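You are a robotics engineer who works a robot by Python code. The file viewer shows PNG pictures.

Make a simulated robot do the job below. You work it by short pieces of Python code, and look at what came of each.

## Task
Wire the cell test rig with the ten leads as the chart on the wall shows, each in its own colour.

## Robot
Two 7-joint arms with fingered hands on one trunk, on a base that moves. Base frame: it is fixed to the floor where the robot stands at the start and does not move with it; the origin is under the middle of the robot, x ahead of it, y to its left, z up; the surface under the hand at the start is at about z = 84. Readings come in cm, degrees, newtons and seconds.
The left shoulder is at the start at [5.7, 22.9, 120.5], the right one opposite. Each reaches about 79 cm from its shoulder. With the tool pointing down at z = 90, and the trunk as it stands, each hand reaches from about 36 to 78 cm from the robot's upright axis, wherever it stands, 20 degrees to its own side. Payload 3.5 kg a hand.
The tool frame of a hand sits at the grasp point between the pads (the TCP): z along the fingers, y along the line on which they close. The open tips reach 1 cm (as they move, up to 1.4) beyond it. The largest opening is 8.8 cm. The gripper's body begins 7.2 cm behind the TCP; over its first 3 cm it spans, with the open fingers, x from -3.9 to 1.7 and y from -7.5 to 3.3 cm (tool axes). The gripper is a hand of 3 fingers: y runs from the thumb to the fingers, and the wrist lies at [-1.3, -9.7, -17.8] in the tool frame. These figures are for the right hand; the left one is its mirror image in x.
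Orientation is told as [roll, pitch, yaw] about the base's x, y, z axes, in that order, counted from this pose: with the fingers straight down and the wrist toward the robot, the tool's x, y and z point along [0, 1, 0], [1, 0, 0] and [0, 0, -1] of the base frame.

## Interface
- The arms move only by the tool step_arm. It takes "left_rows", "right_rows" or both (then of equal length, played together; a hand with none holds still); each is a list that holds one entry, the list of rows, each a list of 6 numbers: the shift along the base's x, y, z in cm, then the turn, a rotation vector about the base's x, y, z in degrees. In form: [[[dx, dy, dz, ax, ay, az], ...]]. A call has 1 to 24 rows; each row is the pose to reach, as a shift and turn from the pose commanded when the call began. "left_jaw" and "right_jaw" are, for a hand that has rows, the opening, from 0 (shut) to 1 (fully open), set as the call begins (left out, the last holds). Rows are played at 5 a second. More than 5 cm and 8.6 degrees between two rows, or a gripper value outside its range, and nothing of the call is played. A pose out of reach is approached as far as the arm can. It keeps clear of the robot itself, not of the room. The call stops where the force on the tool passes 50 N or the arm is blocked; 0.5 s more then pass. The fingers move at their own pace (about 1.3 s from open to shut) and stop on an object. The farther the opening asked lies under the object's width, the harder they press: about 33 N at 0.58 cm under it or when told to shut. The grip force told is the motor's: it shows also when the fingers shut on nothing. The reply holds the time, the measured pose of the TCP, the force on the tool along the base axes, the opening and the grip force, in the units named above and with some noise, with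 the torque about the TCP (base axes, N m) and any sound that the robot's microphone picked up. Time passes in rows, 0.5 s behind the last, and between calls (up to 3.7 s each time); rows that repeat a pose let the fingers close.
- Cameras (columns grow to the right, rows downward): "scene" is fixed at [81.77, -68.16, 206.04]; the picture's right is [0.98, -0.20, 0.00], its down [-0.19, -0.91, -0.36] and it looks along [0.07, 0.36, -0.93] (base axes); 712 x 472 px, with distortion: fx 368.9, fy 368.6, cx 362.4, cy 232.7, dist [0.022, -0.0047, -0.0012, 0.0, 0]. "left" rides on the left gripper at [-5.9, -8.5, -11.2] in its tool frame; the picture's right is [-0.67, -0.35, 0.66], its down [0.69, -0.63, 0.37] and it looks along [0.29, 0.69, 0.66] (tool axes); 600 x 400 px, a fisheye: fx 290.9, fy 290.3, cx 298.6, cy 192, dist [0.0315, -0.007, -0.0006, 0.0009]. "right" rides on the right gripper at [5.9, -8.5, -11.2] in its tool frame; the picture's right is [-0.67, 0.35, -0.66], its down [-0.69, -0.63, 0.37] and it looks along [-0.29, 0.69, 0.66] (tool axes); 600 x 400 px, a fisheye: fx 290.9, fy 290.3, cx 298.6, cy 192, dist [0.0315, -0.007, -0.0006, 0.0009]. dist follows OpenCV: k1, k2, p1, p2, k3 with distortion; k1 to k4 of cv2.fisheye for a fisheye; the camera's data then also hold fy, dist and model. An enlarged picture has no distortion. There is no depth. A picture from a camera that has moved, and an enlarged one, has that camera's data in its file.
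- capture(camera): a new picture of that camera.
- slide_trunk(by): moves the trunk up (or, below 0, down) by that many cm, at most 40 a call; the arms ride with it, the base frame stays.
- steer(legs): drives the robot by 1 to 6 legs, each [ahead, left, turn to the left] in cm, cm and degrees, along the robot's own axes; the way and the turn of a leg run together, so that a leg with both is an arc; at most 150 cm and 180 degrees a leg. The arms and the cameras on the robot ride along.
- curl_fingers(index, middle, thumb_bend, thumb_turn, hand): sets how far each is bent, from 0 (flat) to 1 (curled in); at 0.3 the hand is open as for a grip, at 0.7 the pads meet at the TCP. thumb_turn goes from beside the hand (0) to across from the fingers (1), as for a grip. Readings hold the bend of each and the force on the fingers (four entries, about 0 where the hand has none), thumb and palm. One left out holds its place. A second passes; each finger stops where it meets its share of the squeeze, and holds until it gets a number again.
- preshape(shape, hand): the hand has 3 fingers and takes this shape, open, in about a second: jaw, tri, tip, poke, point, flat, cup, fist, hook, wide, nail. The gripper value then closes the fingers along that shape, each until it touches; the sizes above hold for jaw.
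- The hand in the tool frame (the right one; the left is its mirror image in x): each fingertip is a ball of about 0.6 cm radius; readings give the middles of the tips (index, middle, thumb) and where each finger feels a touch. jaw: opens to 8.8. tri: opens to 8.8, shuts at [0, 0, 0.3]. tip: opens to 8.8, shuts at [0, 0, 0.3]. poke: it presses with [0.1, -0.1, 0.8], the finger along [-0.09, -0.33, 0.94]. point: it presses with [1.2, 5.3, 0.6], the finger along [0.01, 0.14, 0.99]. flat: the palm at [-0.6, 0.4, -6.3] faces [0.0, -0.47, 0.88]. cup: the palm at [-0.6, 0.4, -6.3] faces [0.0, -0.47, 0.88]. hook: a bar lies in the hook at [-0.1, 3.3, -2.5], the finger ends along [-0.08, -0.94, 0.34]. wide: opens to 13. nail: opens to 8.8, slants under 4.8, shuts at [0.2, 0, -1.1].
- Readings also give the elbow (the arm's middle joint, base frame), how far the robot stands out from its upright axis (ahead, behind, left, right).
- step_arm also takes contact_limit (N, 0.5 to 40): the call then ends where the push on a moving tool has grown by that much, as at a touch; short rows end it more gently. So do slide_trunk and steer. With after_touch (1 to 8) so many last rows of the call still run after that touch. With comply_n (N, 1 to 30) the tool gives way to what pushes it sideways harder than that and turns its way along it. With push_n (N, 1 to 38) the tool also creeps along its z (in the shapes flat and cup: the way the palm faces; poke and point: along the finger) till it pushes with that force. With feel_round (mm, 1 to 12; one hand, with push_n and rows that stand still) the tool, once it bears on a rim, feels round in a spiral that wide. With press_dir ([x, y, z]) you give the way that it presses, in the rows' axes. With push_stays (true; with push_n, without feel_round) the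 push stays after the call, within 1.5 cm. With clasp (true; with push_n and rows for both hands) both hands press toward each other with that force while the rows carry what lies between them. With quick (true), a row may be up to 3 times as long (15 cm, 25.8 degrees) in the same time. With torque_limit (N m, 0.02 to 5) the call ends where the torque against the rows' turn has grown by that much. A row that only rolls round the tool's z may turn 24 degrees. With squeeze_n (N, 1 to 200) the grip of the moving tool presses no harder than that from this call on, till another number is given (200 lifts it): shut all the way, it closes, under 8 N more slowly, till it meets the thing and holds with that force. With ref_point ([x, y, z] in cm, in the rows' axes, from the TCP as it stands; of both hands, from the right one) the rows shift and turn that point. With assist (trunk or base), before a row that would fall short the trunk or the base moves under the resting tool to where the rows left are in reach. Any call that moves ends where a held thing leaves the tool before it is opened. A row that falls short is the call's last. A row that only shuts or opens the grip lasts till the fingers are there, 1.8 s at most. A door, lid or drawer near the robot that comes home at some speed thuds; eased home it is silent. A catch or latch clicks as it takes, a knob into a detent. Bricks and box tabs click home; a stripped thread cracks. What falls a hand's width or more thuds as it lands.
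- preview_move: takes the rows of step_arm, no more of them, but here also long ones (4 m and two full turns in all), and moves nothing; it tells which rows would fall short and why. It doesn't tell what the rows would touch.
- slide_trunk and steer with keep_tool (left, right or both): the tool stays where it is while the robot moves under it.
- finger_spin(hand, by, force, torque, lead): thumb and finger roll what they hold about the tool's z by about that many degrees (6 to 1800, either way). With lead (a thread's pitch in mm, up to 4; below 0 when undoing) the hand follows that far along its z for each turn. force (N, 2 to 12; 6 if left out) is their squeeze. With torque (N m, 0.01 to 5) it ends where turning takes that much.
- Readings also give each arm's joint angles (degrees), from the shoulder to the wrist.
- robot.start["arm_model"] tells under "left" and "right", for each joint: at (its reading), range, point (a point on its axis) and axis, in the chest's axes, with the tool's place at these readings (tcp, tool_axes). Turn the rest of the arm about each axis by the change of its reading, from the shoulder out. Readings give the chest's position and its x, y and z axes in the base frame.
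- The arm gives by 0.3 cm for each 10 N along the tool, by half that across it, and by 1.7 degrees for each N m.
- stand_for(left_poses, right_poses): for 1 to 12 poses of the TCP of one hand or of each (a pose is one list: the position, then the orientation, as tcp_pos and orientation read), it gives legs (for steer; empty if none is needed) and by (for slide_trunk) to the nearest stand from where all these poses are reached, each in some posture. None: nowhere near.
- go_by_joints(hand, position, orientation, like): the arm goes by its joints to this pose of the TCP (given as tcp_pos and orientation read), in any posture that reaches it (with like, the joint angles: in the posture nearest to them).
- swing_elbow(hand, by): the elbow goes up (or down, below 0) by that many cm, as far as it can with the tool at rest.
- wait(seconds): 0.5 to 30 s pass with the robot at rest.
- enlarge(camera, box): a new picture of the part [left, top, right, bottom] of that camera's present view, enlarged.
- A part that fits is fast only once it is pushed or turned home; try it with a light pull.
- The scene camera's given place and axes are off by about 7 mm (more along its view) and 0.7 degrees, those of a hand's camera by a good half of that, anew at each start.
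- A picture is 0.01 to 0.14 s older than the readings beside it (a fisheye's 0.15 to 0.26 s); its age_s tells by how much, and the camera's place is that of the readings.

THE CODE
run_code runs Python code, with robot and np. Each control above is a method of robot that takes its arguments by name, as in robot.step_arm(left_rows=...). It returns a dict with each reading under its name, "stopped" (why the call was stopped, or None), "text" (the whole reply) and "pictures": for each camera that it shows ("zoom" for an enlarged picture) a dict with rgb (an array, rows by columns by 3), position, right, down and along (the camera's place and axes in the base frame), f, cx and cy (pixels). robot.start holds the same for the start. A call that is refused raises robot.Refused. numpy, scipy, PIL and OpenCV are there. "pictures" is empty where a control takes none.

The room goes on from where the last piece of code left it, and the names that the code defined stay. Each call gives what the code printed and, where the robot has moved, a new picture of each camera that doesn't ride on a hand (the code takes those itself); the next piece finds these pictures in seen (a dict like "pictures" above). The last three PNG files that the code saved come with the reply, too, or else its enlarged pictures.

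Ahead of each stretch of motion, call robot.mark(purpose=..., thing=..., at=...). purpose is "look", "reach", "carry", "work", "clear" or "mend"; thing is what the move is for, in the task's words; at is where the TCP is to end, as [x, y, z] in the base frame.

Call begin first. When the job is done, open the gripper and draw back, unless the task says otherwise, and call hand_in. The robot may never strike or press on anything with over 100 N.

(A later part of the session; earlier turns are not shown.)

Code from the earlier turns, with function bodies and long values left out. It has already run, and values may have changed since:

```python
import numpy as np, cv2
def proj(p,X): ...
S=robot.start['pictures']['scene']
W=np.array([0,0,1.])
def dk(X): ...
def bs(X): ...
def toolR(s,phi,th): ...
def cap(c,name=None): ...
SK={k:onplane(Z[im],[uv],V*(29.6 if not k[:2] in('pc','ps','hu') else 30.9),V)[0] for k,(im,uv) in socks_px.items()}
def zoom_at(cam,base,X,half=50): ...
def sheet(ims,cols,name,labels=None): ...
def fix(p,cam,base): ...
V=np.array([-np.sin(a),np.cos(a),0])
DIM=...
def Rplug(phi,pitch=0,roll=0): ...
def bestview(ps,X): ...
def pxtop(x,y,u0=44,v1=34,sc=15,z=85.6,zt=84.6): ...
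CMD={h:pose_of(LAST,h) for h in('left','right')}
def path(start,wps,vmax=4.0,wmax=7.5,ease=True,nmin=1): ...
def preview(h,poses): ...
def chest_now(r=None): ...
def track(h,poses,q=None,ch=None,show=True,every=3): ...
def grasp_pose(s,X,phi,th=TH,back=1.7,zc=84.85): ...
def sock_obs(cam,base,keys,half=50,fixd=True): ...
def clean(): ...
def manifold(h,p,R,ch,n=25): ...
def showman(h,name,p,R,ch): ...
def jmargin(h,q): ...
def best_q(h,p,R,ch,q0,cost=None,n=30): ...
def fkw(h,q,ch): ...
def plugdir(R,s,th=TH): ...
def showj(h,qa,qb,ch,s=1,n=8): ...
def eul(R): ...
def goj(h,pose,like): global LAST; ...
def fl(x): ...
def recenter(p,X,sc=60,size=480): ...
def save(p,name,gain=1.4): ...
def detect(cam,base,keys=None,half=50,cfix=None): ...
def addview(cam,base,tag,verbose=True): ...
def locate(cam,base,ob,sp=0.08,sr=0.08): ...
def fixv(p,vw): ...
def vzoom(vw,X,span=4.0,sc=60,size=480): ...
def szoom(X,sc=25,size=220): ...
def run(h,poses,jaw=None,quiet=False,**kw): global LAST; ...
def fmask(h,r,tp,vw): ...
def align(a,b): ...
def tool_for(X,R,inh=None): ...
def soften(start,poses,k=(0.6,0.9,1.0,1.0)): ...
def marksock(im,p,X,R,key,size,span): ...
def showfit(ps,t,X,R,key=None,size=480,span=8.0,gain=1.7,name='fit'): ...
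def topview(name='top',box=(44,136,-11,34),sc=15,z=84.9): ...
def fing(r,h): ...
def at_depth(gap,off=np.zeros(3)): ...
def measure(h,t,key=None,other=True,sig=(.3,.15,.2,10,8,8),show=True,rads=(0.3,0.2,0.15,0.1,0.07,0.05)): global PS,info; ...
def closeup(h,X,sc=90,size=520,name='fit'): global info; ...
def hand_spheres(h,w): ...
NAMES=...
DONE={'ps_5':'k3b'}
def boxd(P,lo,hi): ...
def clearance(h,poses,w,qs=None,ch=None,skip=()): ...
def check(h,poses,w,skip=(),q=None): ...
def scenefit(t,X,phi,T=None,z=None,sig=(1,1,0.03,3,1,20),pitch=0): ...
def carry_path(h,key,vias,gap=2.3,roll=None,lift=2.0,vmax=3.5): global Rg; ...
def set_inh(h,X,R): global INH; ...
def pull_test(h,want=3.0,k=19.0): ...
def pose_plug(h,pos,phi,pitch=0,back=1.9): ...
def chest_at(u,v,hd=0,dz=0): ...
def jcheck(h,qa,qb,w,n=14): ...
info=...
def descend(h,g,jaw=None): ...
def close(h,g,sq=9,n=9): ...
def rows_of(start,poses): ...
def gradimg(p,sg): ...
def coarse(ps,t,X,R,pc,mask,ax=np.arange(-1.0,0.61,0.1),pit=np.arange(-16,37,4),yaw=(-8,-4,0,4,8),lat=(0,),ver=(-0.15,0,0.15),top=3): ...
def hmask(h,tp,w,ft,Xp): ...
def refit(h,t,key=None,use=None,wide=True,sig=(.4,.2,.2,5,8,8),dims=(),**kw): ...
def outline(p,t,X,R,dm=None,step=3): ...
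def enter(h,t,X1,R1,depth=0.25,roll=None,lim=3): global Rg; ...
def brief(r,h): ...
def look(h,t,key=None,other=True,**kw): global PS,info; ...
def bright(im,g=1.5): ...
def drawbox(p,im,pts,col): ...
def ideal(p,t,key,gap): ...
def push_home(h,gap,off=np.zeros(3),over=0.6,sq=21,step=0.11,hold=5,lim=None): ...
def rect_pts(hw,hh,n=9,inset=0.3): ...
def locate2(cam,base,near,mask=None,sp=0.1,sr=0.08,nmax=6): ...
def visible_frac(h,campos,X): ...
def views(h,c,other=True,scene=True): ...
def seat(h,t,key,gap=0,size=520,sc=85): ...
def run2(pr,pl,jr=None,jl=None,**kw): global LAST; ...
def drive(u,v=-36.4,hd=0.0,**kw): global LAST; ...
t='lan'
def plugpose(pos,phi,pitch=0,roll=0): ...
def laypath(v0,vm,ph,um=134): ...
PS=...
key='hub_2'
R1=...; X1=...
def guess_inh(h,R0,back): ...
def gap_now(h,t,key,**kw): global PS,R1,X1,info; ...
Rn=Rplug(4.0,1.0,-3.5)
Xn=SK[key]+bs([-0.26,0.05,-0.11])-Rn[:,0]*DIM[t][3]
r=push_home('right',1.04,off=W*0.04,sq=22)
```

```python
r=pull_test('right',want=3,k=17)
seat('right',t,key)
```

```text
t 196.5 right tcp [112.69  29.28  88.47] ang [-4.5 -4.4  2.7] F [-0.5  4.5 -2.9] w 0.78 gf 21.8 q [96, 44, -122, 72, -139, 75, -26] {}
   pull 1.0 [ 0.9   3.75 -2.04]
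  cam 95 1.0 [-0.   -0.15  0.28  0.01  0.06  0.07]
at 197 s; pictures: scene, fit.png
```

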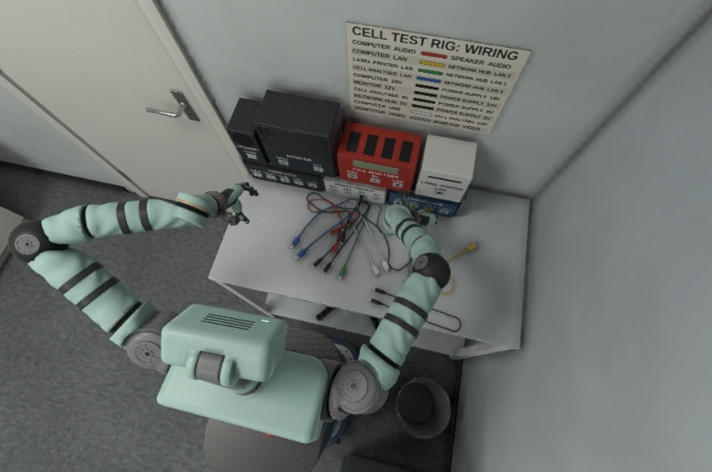

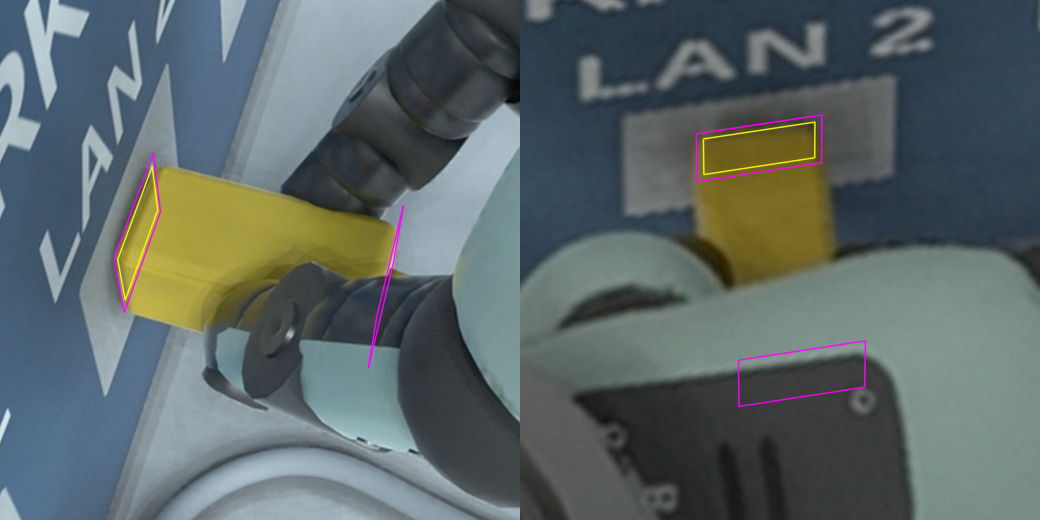

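```python
DONE['hub_2']='y1'
T=topview('top',(56,122,-8,34),sc=20)
```

```text
at 197 s; pictures: top.png
```

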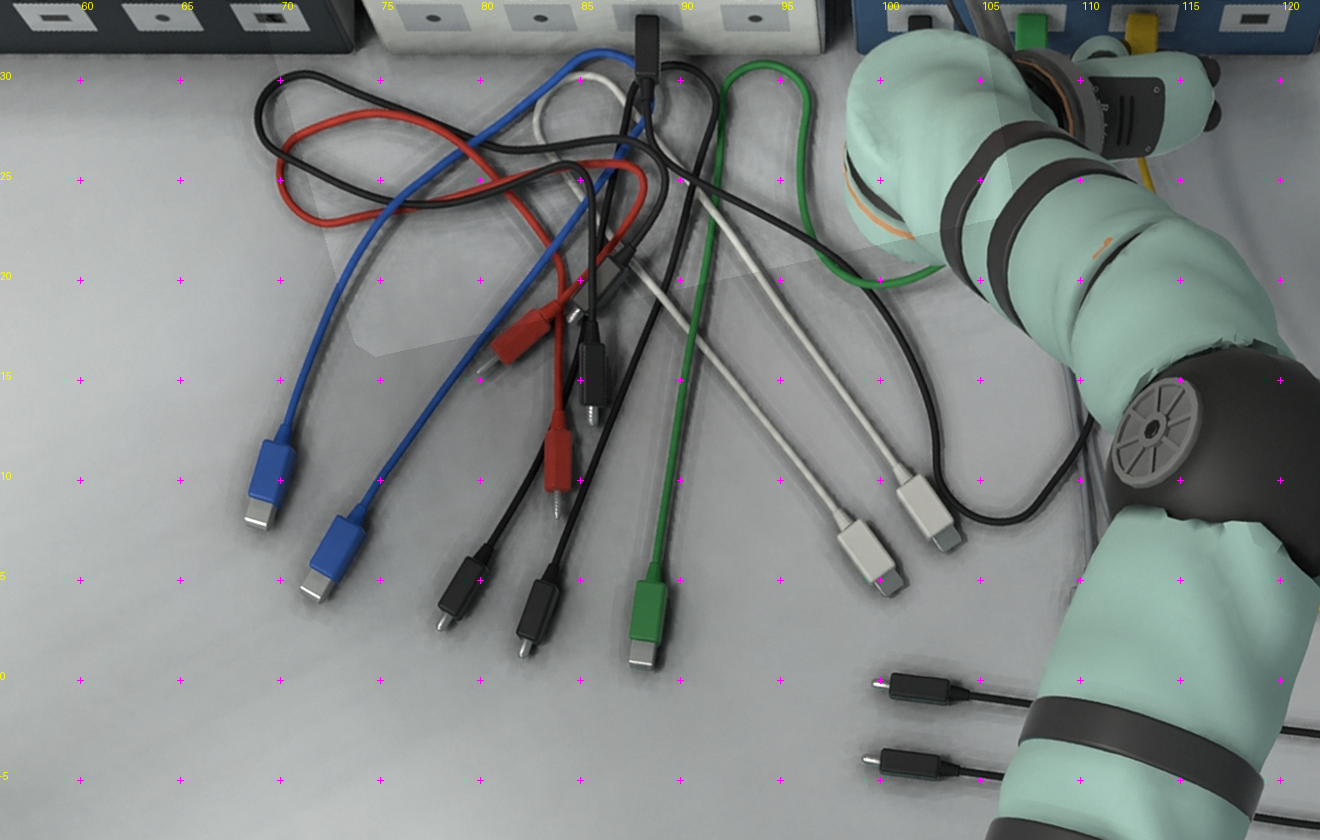

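```python
ims=[]
for (u,v) in [(76,26),(86,26),(85,19),(91,23)]:
    X=bs([u,v,84.9]); p=recenter(fix(zoom_at('scene',S,X),'scene',S),X,52,720); im=(255*np.clip(p['rgb']/255.*1.6,0,1)**0.7).astype(np.uint8); ims.append(im)
sheet(ims,2,'weave'); clean()
```

```text
at 197 s; pictures: weave.png
```

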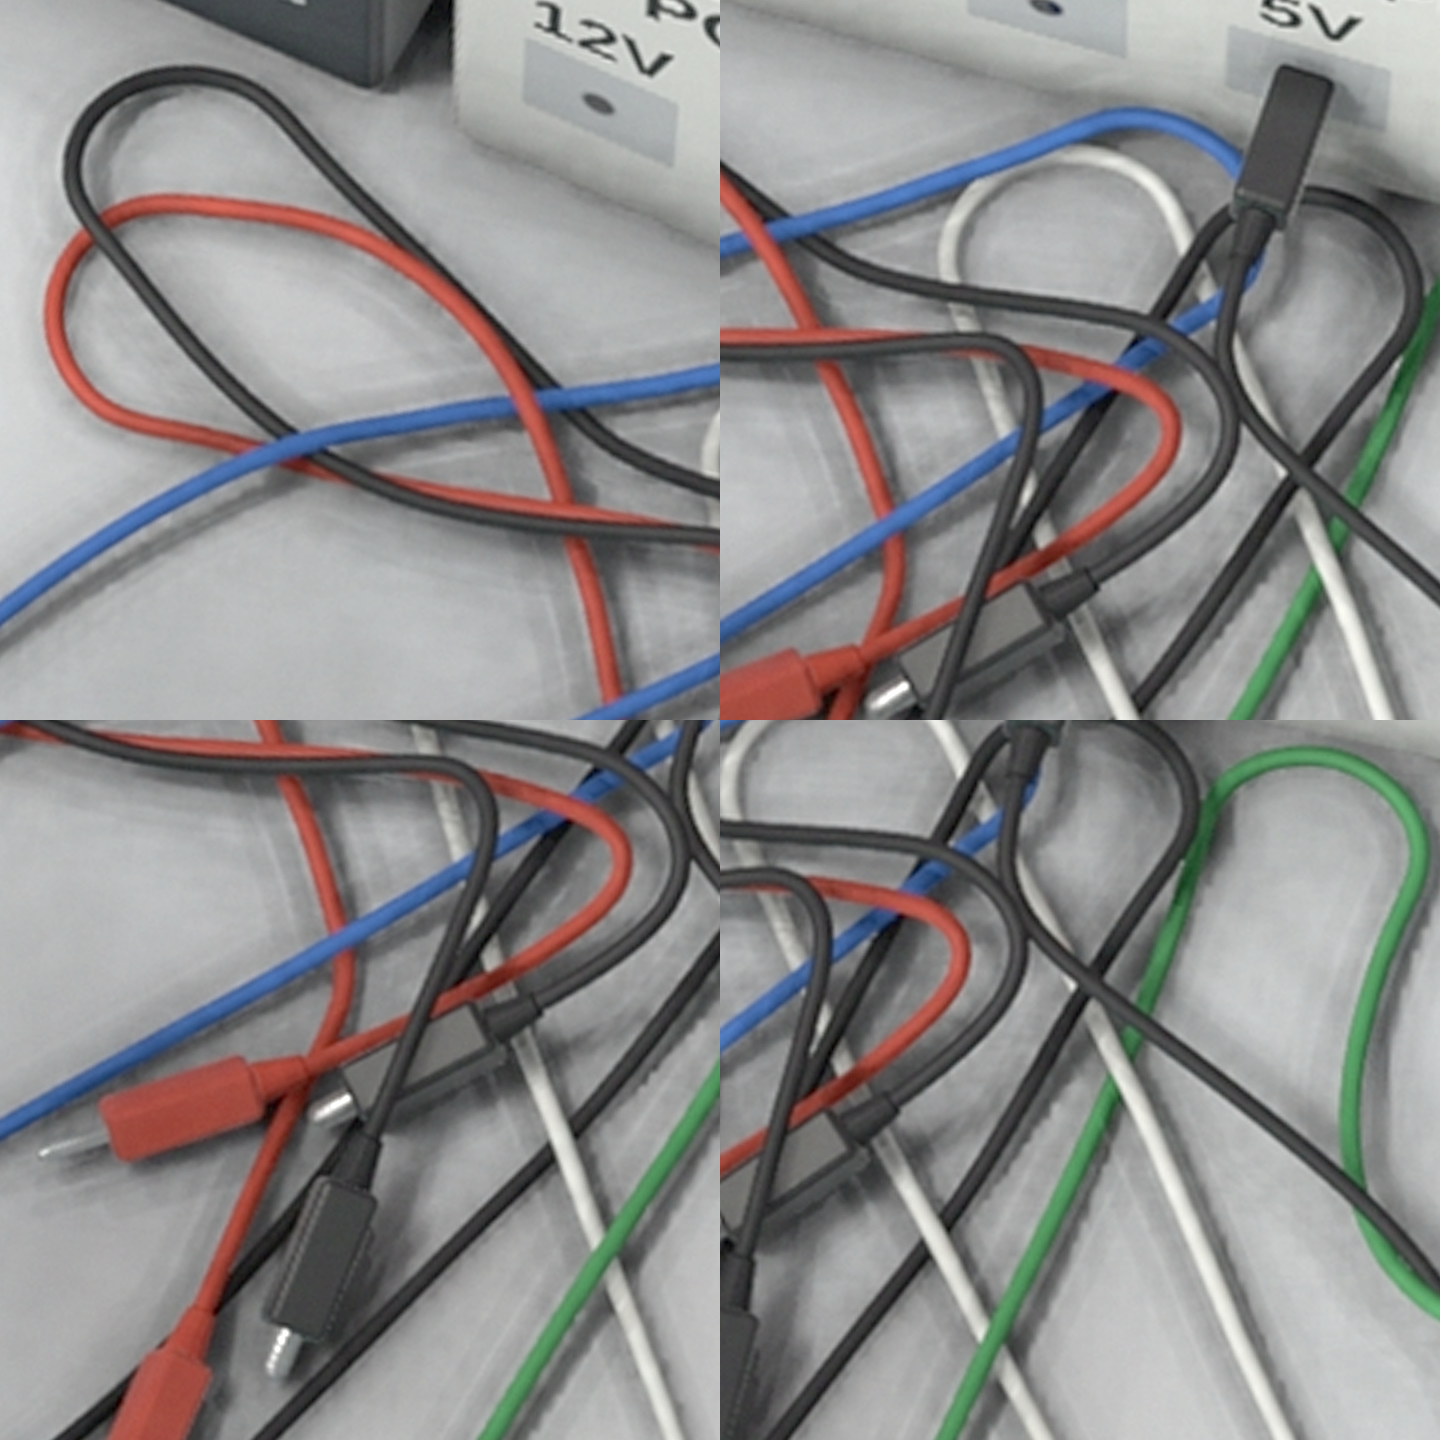

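```python
a=cap('right'); b=cap('left')
im=lambda p: cv2.resize((255*np.clip(p['rgb']/255.*1.4,0,1)**0.85).astype(np.uint8),None,fx=1.6,fy=1.6,interpolation=cv2.INTER_CUBIC)
sheet([im(a),im(b)],1,'hands'); clean()
import glob; print(glob.glob('*.png'))
```

```text
['l1.png', 'p1.png', 'r3.png', 'p3.png', 'h3.png', 'r1.png', 'f3.png', 'holes.png', 'right3.png', 'fit.png', 'l2.png', 'left2.png', 'p5.png', 'a.png', 'l3.png', 'p2.png', 'top.png', 'right5.png', 'h1.png', 'leads.png', 'c.png', 'd3.png', 'd2.png', 'top2.png', 'f2.png', 'h2.png', 'top1.png', 'left1.png', 'right2.png', 'p4.png', 'weave.png', 'hands.png', 'p6.png', 'chart.png', 'right1.png', 'left.png', 'dev.png', 'right4.png', 'r2.png', 'f1.png', 'd1.png', 'b.png', 'left3.png', 'right.png']
at 197 s; pictures: hands.png
```

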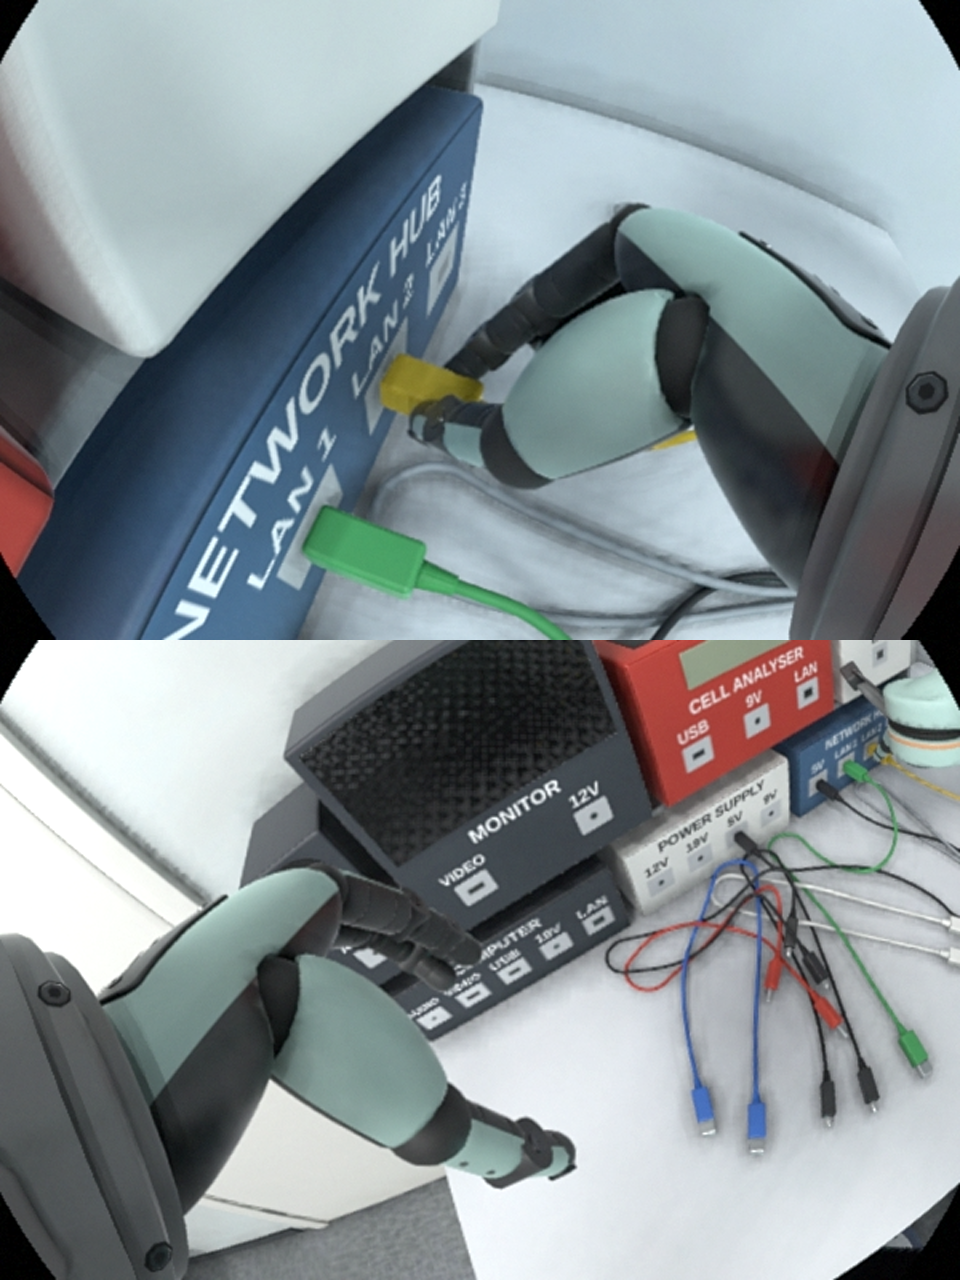

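```python
def leave(h,back=2.6,up=2.6):
    c=CMD[h]
    return [c,c,(c[0]-V*0.25*back/2.6+W*0.35,c[1]),(c[0]-V*back*0.6+W*up*0.7,c[1]),(c[0]-V*back*1.4+W*up*1.5,c[1])]
h='right'
ps=leave(h)
wp=[pose_plug(h,(113,17,97),-25),pose_plug(h,(114,7,98),-90),pose_plug(h,(112,1,96),-160)]
ps2=ps+path(ps[-1],wp,vmax=4,ease=False); ps2=soften(CMD[h],ps2,k=(0.7,1.0))
check(h,ps2,2.8,skip=('hub_2',)); tr=track(h,ps2,every=4)
```

```text
check 27 rows {'dev': (1.44, 'ttip', 1), 'desk': (4.25, 'idip', 1), 'wall': (15.04, 'ttip', 1), 'plugs': (0.83, 'tip2:hub_1', 0), 'arm': (28.57, 'wrist', 10)} | ik ok True [  88.   65. -102.   74.  -79.  125.   55.] | every row is in reach
0 True [  96.   44. -122.   72. -139.   75.  -26.] elb [113.  -1. 120.] wr [103.  19. 103.]
4 True [ 103.   51. -123.   87. -142.   81.  -24.] elb [116.  -3. 125.] wr [103.  15. 107.]
8 True [ 115.   51. -128.  107. -136.  111.   -6.] elb [114.  -4. 130.] wr [ 97.   8. 110.]
12 True [ 113.   47. -126.   96. -119.  123.    1.] elb [113.  -3. 129.] wr [ 97.  12. 111.]
16 True [ 109.   48. -124.   83. -107.  132.    8.] elb [113.  -3. 127.] wr [100.  17. 111.]
20 True [ 102.   53. -119.   75.  -96.  136.   22.] elb [116.  -3. 125.] wr [107.  19. 111.]
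24 True [  91.   63. -106.   73.  -82.  129.   48.] elb [122.  -6. 122.] wr [114.  19. 109.]
26 True [  88.   65. -102.   74.  -79.  125.   55.] elb [123.  -7. 121.] wr [116.  18. 109.]
at 197 s; pictures: scene
```

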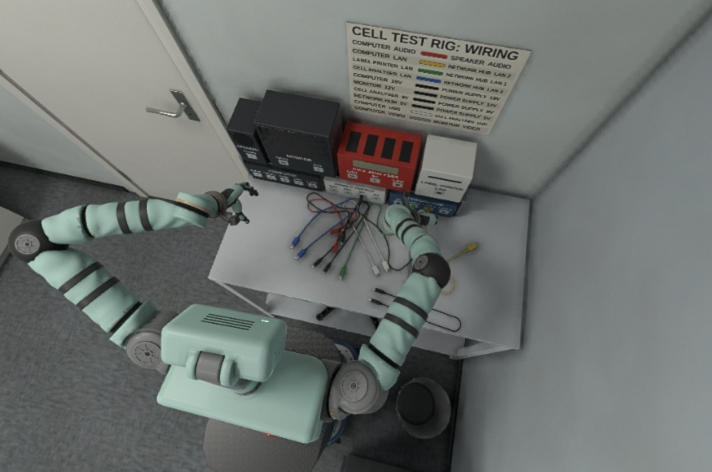

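```python
robot.mark(purpose='clear',thing='yellow plug in HUB LAN 2',at=fl(ps2[8][0]))
r=run(h,ps2[:9],jaw=2.8,quiet=True)
robot.mark(purpose='reach',thing='grey lead',at=fl(ps2[-1][0]))
r=run(h,ps2[9:],jaw=2.9)
T=topview('top',(90,140,-9,34),sc=22)
save(cv2.resize(cap('right')['rgb'],None,fx=1.6,fy=1.6,interpolation=cv2.INTER_CUBIC),'right'); clean(); print(dk(S['position']))
```

```text
t 204.2 right tcp [111.35   3.04  96.32] ang [-159.4    0.2    0.2] F [-0.2  0.1 -0.6] w 2.7 gf 0.0 q [85, 65, -98, 74, -83, 127, 56] {}
[102.92 -27.18 206.04]
at 204 s; pictures: scene, top.png, right.png
```

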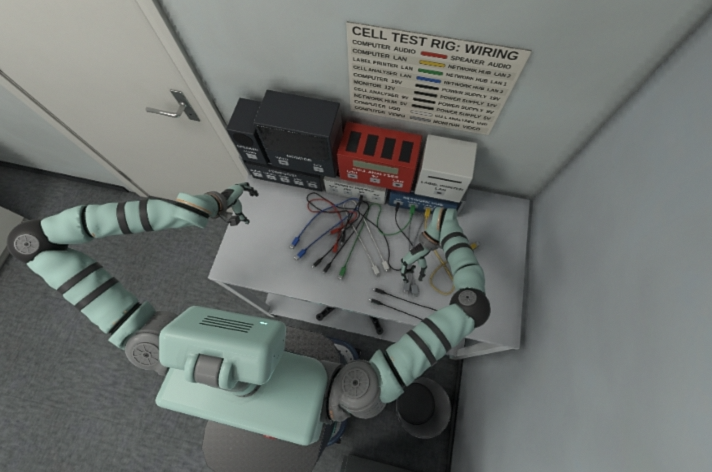

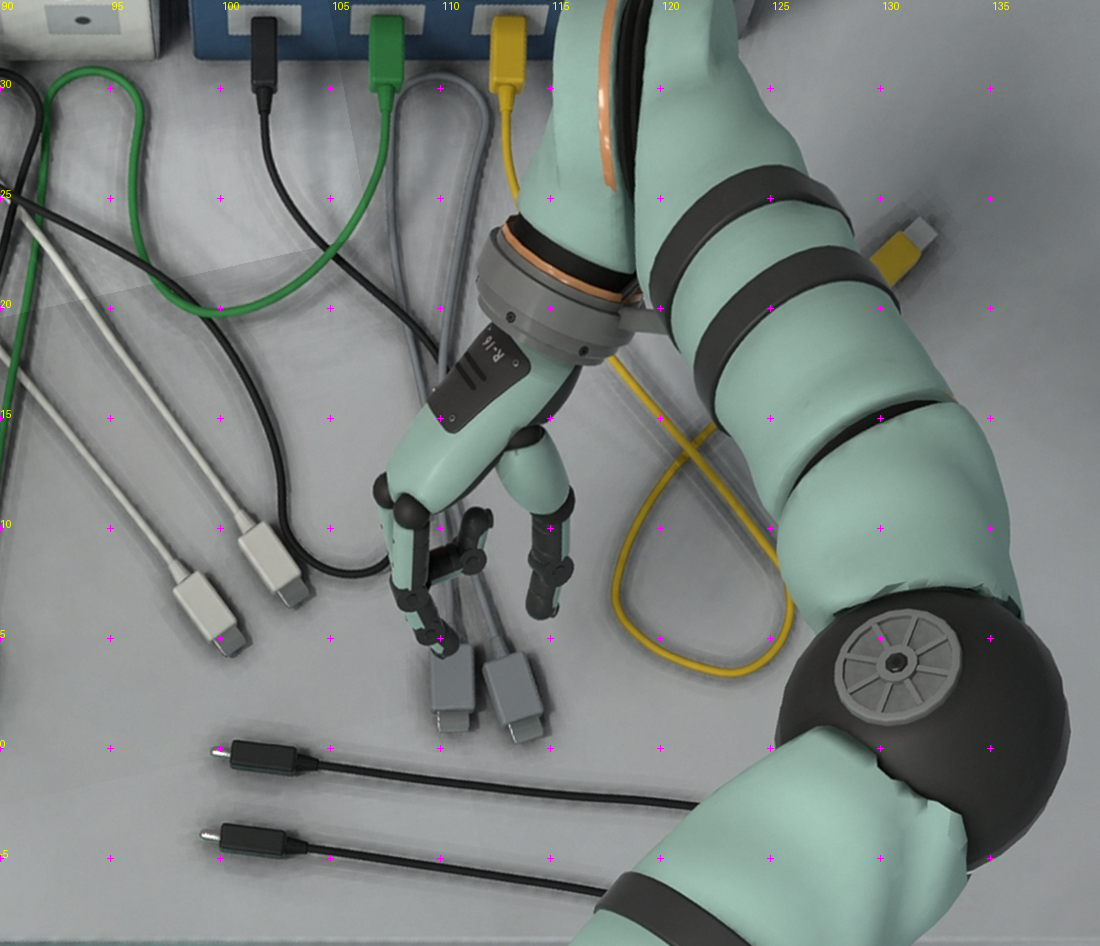

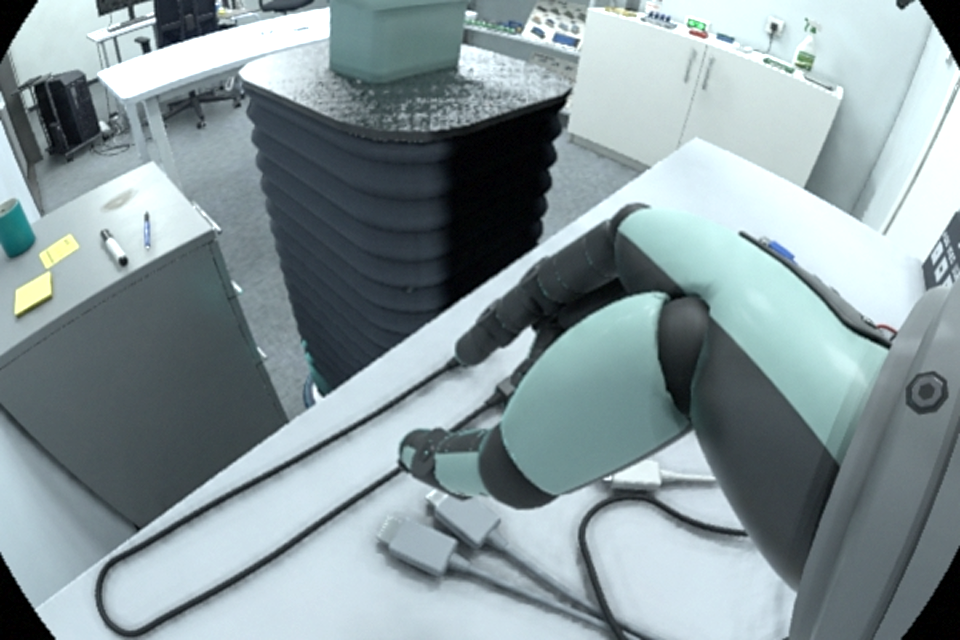

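```python
bl=cap('left'); br=cap('right'); ims=[]
g=lambda p:(255*np.clip(p['rgb']/255.*1.3,0,1)**0.85).astype(np.uint8)
for (u,v) in [(110,12),(109,19)]:
    X=bs([u,v,84.7]); ims.append(g(recenter(zoom_at('left',bl,X,70),X,40,600)))
X=bs([110,9,84.7]); ims.append(g(recenter(zoom_at('right',br,X,150),X,50,600)))
X=bs([109,17,84.7]); ims.append(g(recenter(fix(zoom_at('scene',S,X),'scene',S),X,45,600)))
sheet(ims,2,'weave'); clean()
```

```text
at 204 s; pictures: weave.png
```

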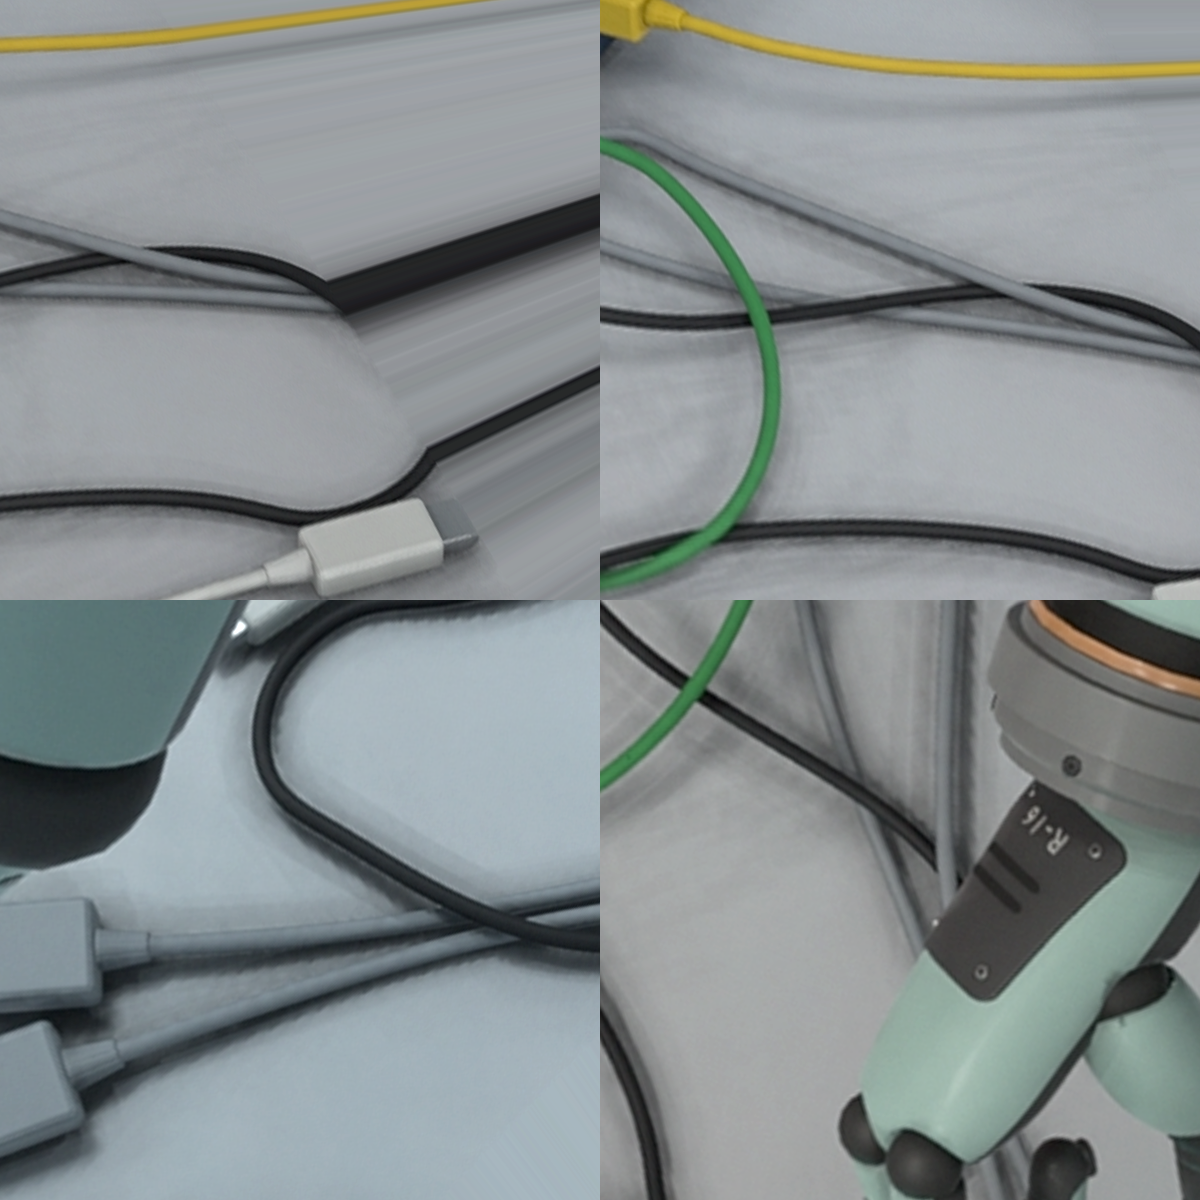

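```python
X=bs([110,21,84.9])
vl=locate2('left',bl,SK['hub_1']); print(vl['n'],vl['res'],vl['x'],dk(vl['pos']))
pl=fixv(zoom_at('left',bl,X,70),vl); psn=fix(zoom_at('scene',S,X),'scene',S)
def orth1(p,box,z,sc):
    u0,u1,v0,v1=box; uu,vv=np.meshgrid(np.arange(u0,u1,1/sc),np.arange(v1,v0,-1/sc)); P=bs(np.c_[uu.ravel(),vv.ravel(),np.full(uu.size,z)])
    uv=proj(p,P).astype(np.float32); im=cv2.remap(p['rgb'],uv[:,0].reshape(uu.shape),uv[:,1].reshape(uu.shape),cv2.INTER_CUBIC,borderMode=cv2.BORDER_CONSTANT)
    im=(255*np.clip(im/255.*1.35,0,1)**0.85).astype(np.uint8)
    for u in range(int(np.ceil(u0)),int(u1)+1):
        for v in range(int(np.ceil(v0)),int(v1)+1):
            x,y=int((u-u0)*sc),int((v1-v)*sc); cv2.circle(im,(x,y),2 if u%5==0 and v%5==0 else 1,(255,0,255),-1)
        if u%2==0: cv2.putText(im,str(u),(int((u-u0)*sc)-10,12),cv2.FONT_HERSHEY_SIMPLEX,0.4,(255,255,0),1)
    for v in range(int(np.ceil(v0)),int(v1)+1,2): cv2.putText(im,str(v),(2,int((v1-v)*sc)+4),cv2.FONT_HERSHEY_SIMPLEX,0.4,(255,255,0),1)
    return im
box=(105,115,15,28)
sheet([orth1(psn,box,84.9,60),orth1(pl,box,84.9,60)],2,'weave'); clean()
```

```text
195 0.9848484848484849 [-0.   -0.03  0.    0.06 -0.03  0.05] [ 66.32   0.08 126.61]
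at 204 s; pictures: weave.png
```

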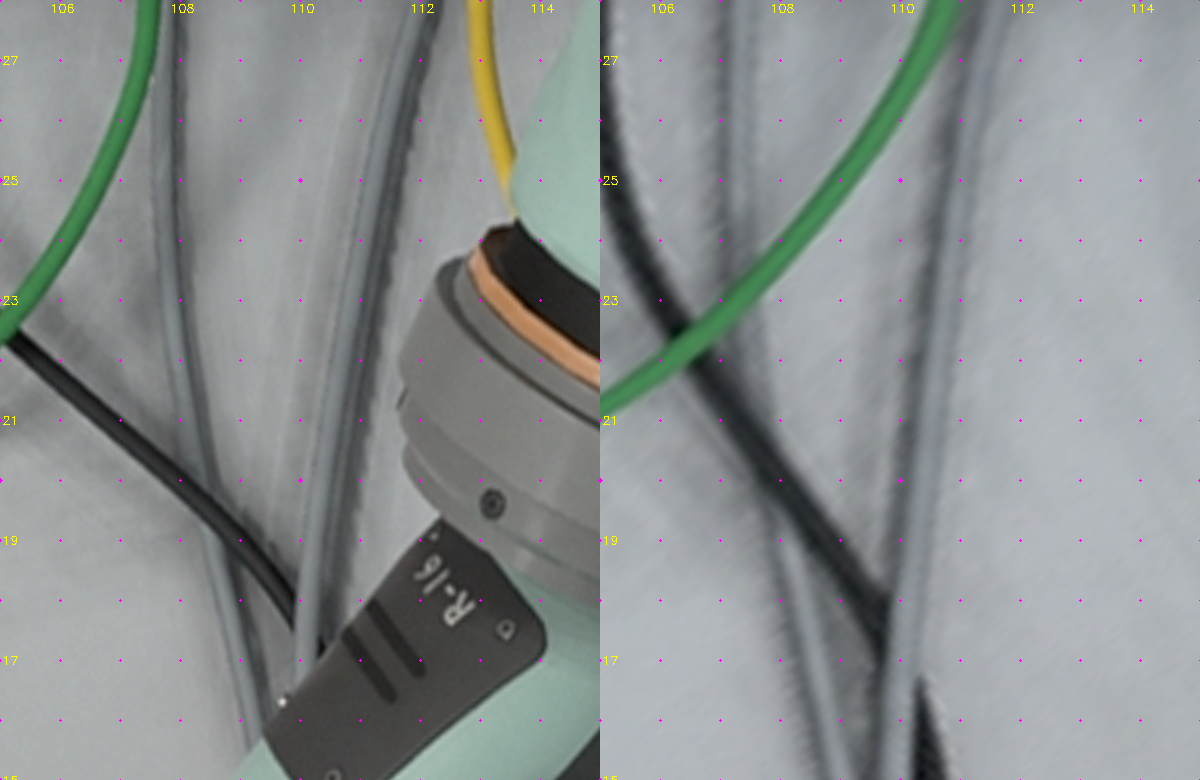

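```python
h='right'
g=grasp_pose(1,bs([110.47,21.0,84.9]),173,th=-5,back=0,zc=84.9)
pre=(g[0]+W*3.5,g[1])
ps=path(CMD[h],[(bs([110.7,13,93]),toolR(1,185,15)),pre],ease=True); ps=soften(CMD[h],ps)
full=ps+path(pre,[g],vmax=1.0)
check(h,full,1.4); tr=track(h,full,every=3)
print(NAMES)
```

```text
check 16 rows {'dev': (6.78, 'flange', 15), 'desk': (1.11, 'idip', 15), 'wall': (20.38, 'flange', 15), 'plugs': (3.45, 'mpip:hub_1', 14), 'arm': (45.26, 'palm1', 0)} | ik ok True [ 67.  57. -73.  54. -70.  72.  69.] | every row is in reach
0 True [ 84.  65. -96.  71. -81. 124.  56.] elb [123.  -8. 120.] wr [117.  18. 109.]
3 True [ 79.  64. -85.  62. -74. 104.  63.] elb [123.  -8. 118.] wr [120.  20. 110.]
6 True [ 71.  61. -76.  59. -70.  77.  71.] elb [123.  -8. 115.] wr [120.  20. 107.]
9 True [ 70.  60. -74.  59. -70.  73.  72.] elb [123.  -8. 114.] wr [120.  20. 107.]
12 True [ 68.  59. -74.  57. -70.  72.  71.] elb [123.  -8. 114.] wr [120.  20. 105.]
15 True [ 67.  57. -73.  54. -70.  72.  69.] elb [122.  -8. 112.] wr [120.  20. 103.]
['itip', 'idip', 'ipip', 'iprox', 'imcp', 'mpip', 'mdip', 'mmcp', 'ttip', 'tip2', 'tprox', 'tmcp', 'tmeta', 'tbase', 'palm1', 'palm2', 'palm3', 'flange', 'wrist', 'cam', 'bracket']
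at 204 s; pictures: scene
```

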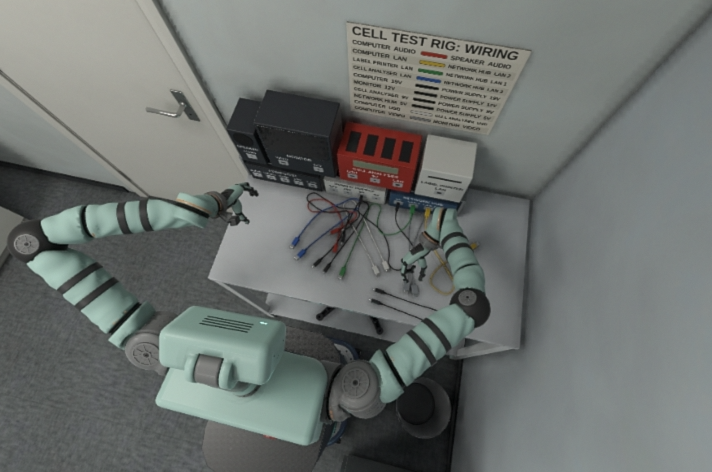

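```python
robot.mark(purpose='reach',thing='grey lead (cord behind the black bight)',at=fl(g[0]))
r=run(h,ps,jaw=1.4); fing(r,h)
b=cap(h); vw=locate(h,b,[]); X=bs([110.47,21.0,84.9]); q=recenter(fixv(zoom_at(h,b,X,150),vw),X,70,640)
im=(255*np.clip(q['rgb']/255.*1.4,0,1)**0.85).astype(np.uint8)
for v_,u_ in((19,110.22),(20,110.35),(21,110.47),(22,110.6),(23,110.78)):
    uv=proj(q,bs([u_,v_,84.9]))[0]; cv2.circle(im,(int(uv[0]),int(uv[1])),3,(255,0,255),-1)
sheet([im],1,'fit'); clean()
```

```text
t 206.7 right tcp [110.44  21.03  88.77] ang [173.8 -45.    0.6] F [-0.5 -0.  -1. ] w 1.24 gf 0.1 q [71, 61, -75, 61, -69, 72, 73] {}
   tips [[-0.08, 1.21, 0.38], [-0.81, -0.29, -3.89], [0.04, -1.38, 0.29]] ff [0.0, 0.0, 0.0, 0.0, 0.0, 0.0] touch None bend [0.63, 0.93, 0.64, 1.0]
at 207 s; pictures: scene, fit.png
```

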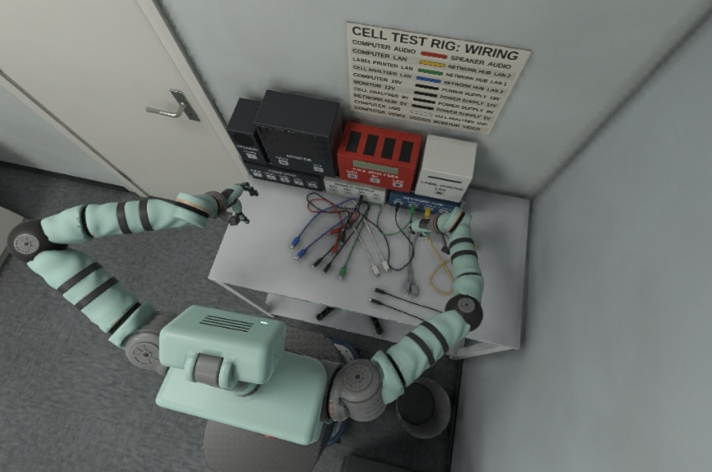

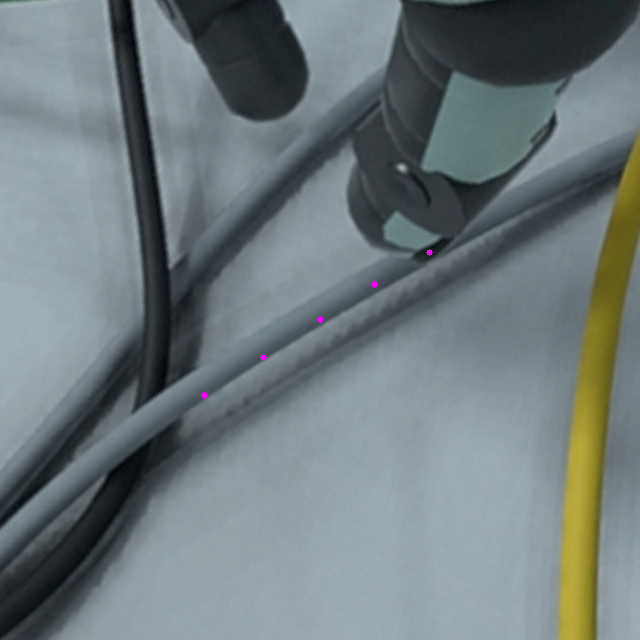

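```python
g=(g[0]+W*0.03,g[1])
r=descend(h,g); r=close(h,g,sq=5,n=7)
b=cap(h); vw=locate(h,b,[]); q=recenter(fixv(zoom_at(h,b,X,120),vw),X,90,640); save(q,'fit'); clean()
```

```text
t 207.9 right tcp [110.58  20.93  85.11] ang [173.6 -45.    0.4] F [ 0.4  0.5 -0.3] w 1.24 gf 0.1 q [68, 58, -75, 57, -69, 70, 70] {}
t 210.2 right tcp [110.58  20.92  85.16] ang [173.6 -45.    0.4] F [-0.3  0.6  0.8] w 0.0 gf 4.9 q [68, 58, -75, 57, -69, 70, 70] {}
   tips [[0.14, 0.08, 0.18], [-0.81, -0.19, -4.66], [-0.29, -0.34, 0.28]] ff [0.0, 0.0, 0.0, 0.0, 0.0, 0.0] touch None bend [0.71, 0.99, 0.32, 1.0]
at 210 s; pictures: scene, fit.png
```

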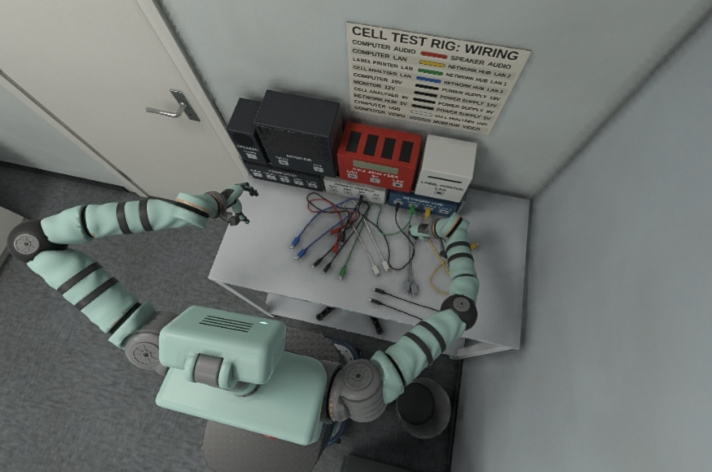

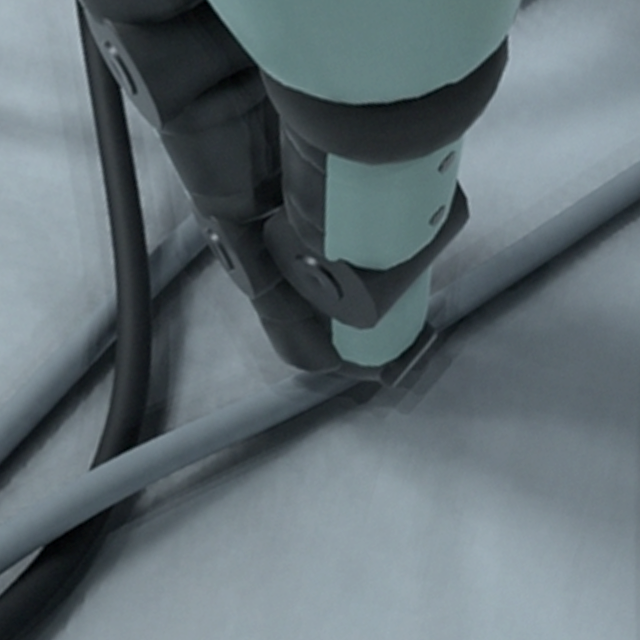

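```python
robot.mark(purpose='mend',thing='grey lead (pinch the cord lower)',at=fl(g[0]-W*0.3))
c=CMD[h]; r=run(h,[(c[0]+W*0.15,c[1])]*3,jaw=1.3)
r=run(h,[(c[0]-W*z,c[1]) for z in(0,0.1,0.2,0.3,0.38,0.46,0.54,0.6,0.6)],contact_limit=1.5); fing(r,h)
b=cap(h); vw=locate(h,b,[]); q=recenter(fixv(zoom_at(h,b,X,120),vw),X,90,640); save(q,'fit'); clean()
```

```text
t 211.3 right tcp [110.58  20.9   85.38] ang [173.6 -45.    0.4] F [ 0.7 -0.3  0.4] w 1.24 gf 0.1 q [68, 58, -75, 57, -69, 70, 70] {}
t 212.9 right tcp [110.53  21.    85.05] ang [173.6 -45.    0.4] F [-0.3  0.4 -0.2] w 1.33 gf 0.1 q [67, 58, -75, 56, -68, 70, 70] {}
  !! stopped/off stopped in row 5 (right hand): the force on the tool changed by as much as was asked; the commanded pose now lies on the row's line, as far along as the tool got 0.45 0.4
   tips [[0.01, 1.22, 0.27], [-0.81, -0.3, -4.0], [0.06, -1.35, 0.24]] ff [0.0, 0.1, 0.0, 0.1, 0.0, 0.0] touch None bend [0.64, 0.93, 0.64, 1.0]
at 213 s; pictures: scene, fit.png
```

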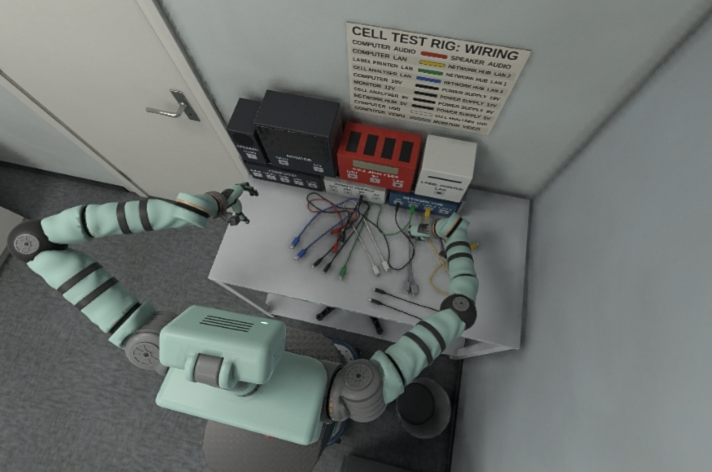

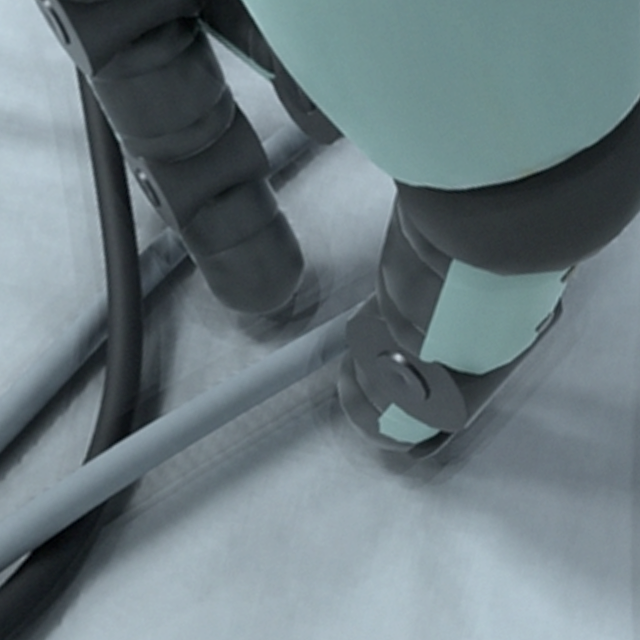

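```python
c=CMD[h]; c=(bs([110.45,21.0,84.98]),g[1])
r=run(h,[c]*7,jaw=0.2,squeeze_n=5); fing(r,h); print(dk(r.get(h+'_mean force')))
b=cap(h); vw=locate(h,b,[]); q=recenter(fixv(zoom_at(h,b,X,120),vw),X,90,640)
bl=cap('left'); q2=recenter(zoom_at('left',bl,X,50),X,70,640)
gq=lambda p:(255*np.clip(p['rgb']/255.*1.4,0,1)**0.8).astype(np.uint8)
sheet([gq(q),gq(q2)],2,'fit'); clean()
```

```text
t 214.5 right tcp [110.51  20.95  84.96] ang [173.6 -45.    0.4] F [-0.5 -0.6  2. ] w 0.29 gf 5.1 q [67, 57, -75, 56, -68, 70, 70] {}
   tips [[0.1, 0.58, 0.34], [-0.79, -0.23, -4.71], [0.0, -0.75, 0.21]] ff [1.7, 0.0, 0.0, 0.1, 0.0, 0.0] touch [[0.32, 0.77, 0.99], None, None] bend [0.69, 0.99, 0.68, 1.0]
[-0.38  0.08  1.81]
at 215 s; pictures: scene, fit.png
```

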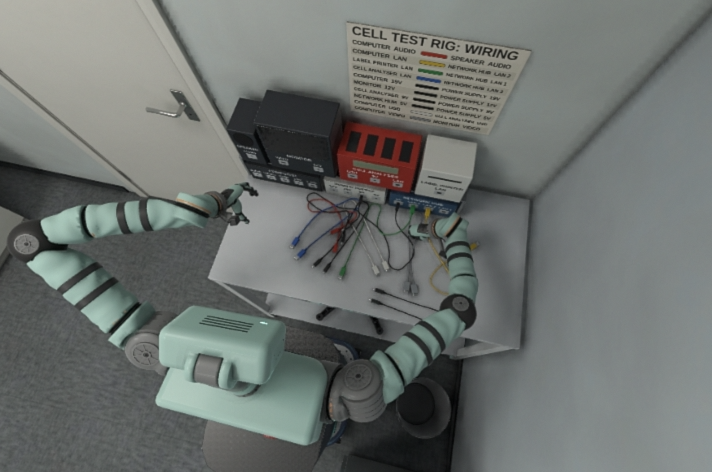

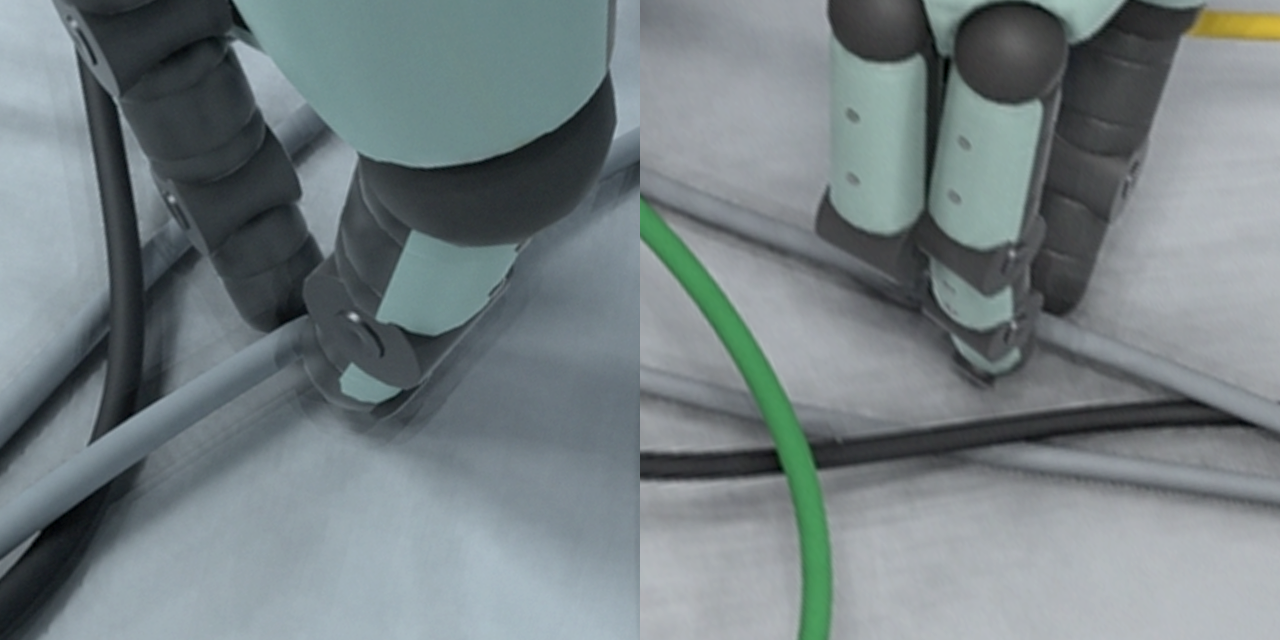

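```python
robot.mark(purpose='work',thing='draw the grey lead out of the black bight',at=fl(c[0]+W*2.5))
r=run(h,[(c[0]+W*z,c[1]) for z in(0.04,0.06,0.1,0.15,0.4,0.9,1.6,2.2,2.4,2.4)],jaw=0.06,squeeze_n=4); fing(r,h)
X2=X+W*2.3
b=cap(h); vw=locate(h,b,[]); q=recenter(fixv(zoom_at(h,b,X2,150),vw),X2,60,640)
bl=cap('left'); q2=recenter(zoom_at('left',bl,X2,70),X2,50,640)
sheet([gq(q),gq(q2)],2,'fit'); clean()
```

```text
t 216.7 right tcp [110.44  20.89  87.39] ang [173.7 -44.9   0.4] F [-0.  -0.4  0.4] w 0.28 gf 4.0 q [69, 60, -75, 59, -69, 71, 72] {}
   tips [[0.13, 0.71, 0.26], [-0.81, -0.33, -4.59], [-0.03, -0.66, 0.19]] ff [0.1, 0.1, 0.0, 0.1, 0.0, 0.0] touch None bend [0.68, 0.98, 0.69, 1.0]
at 217 s; pictures: scene, fit.png
```

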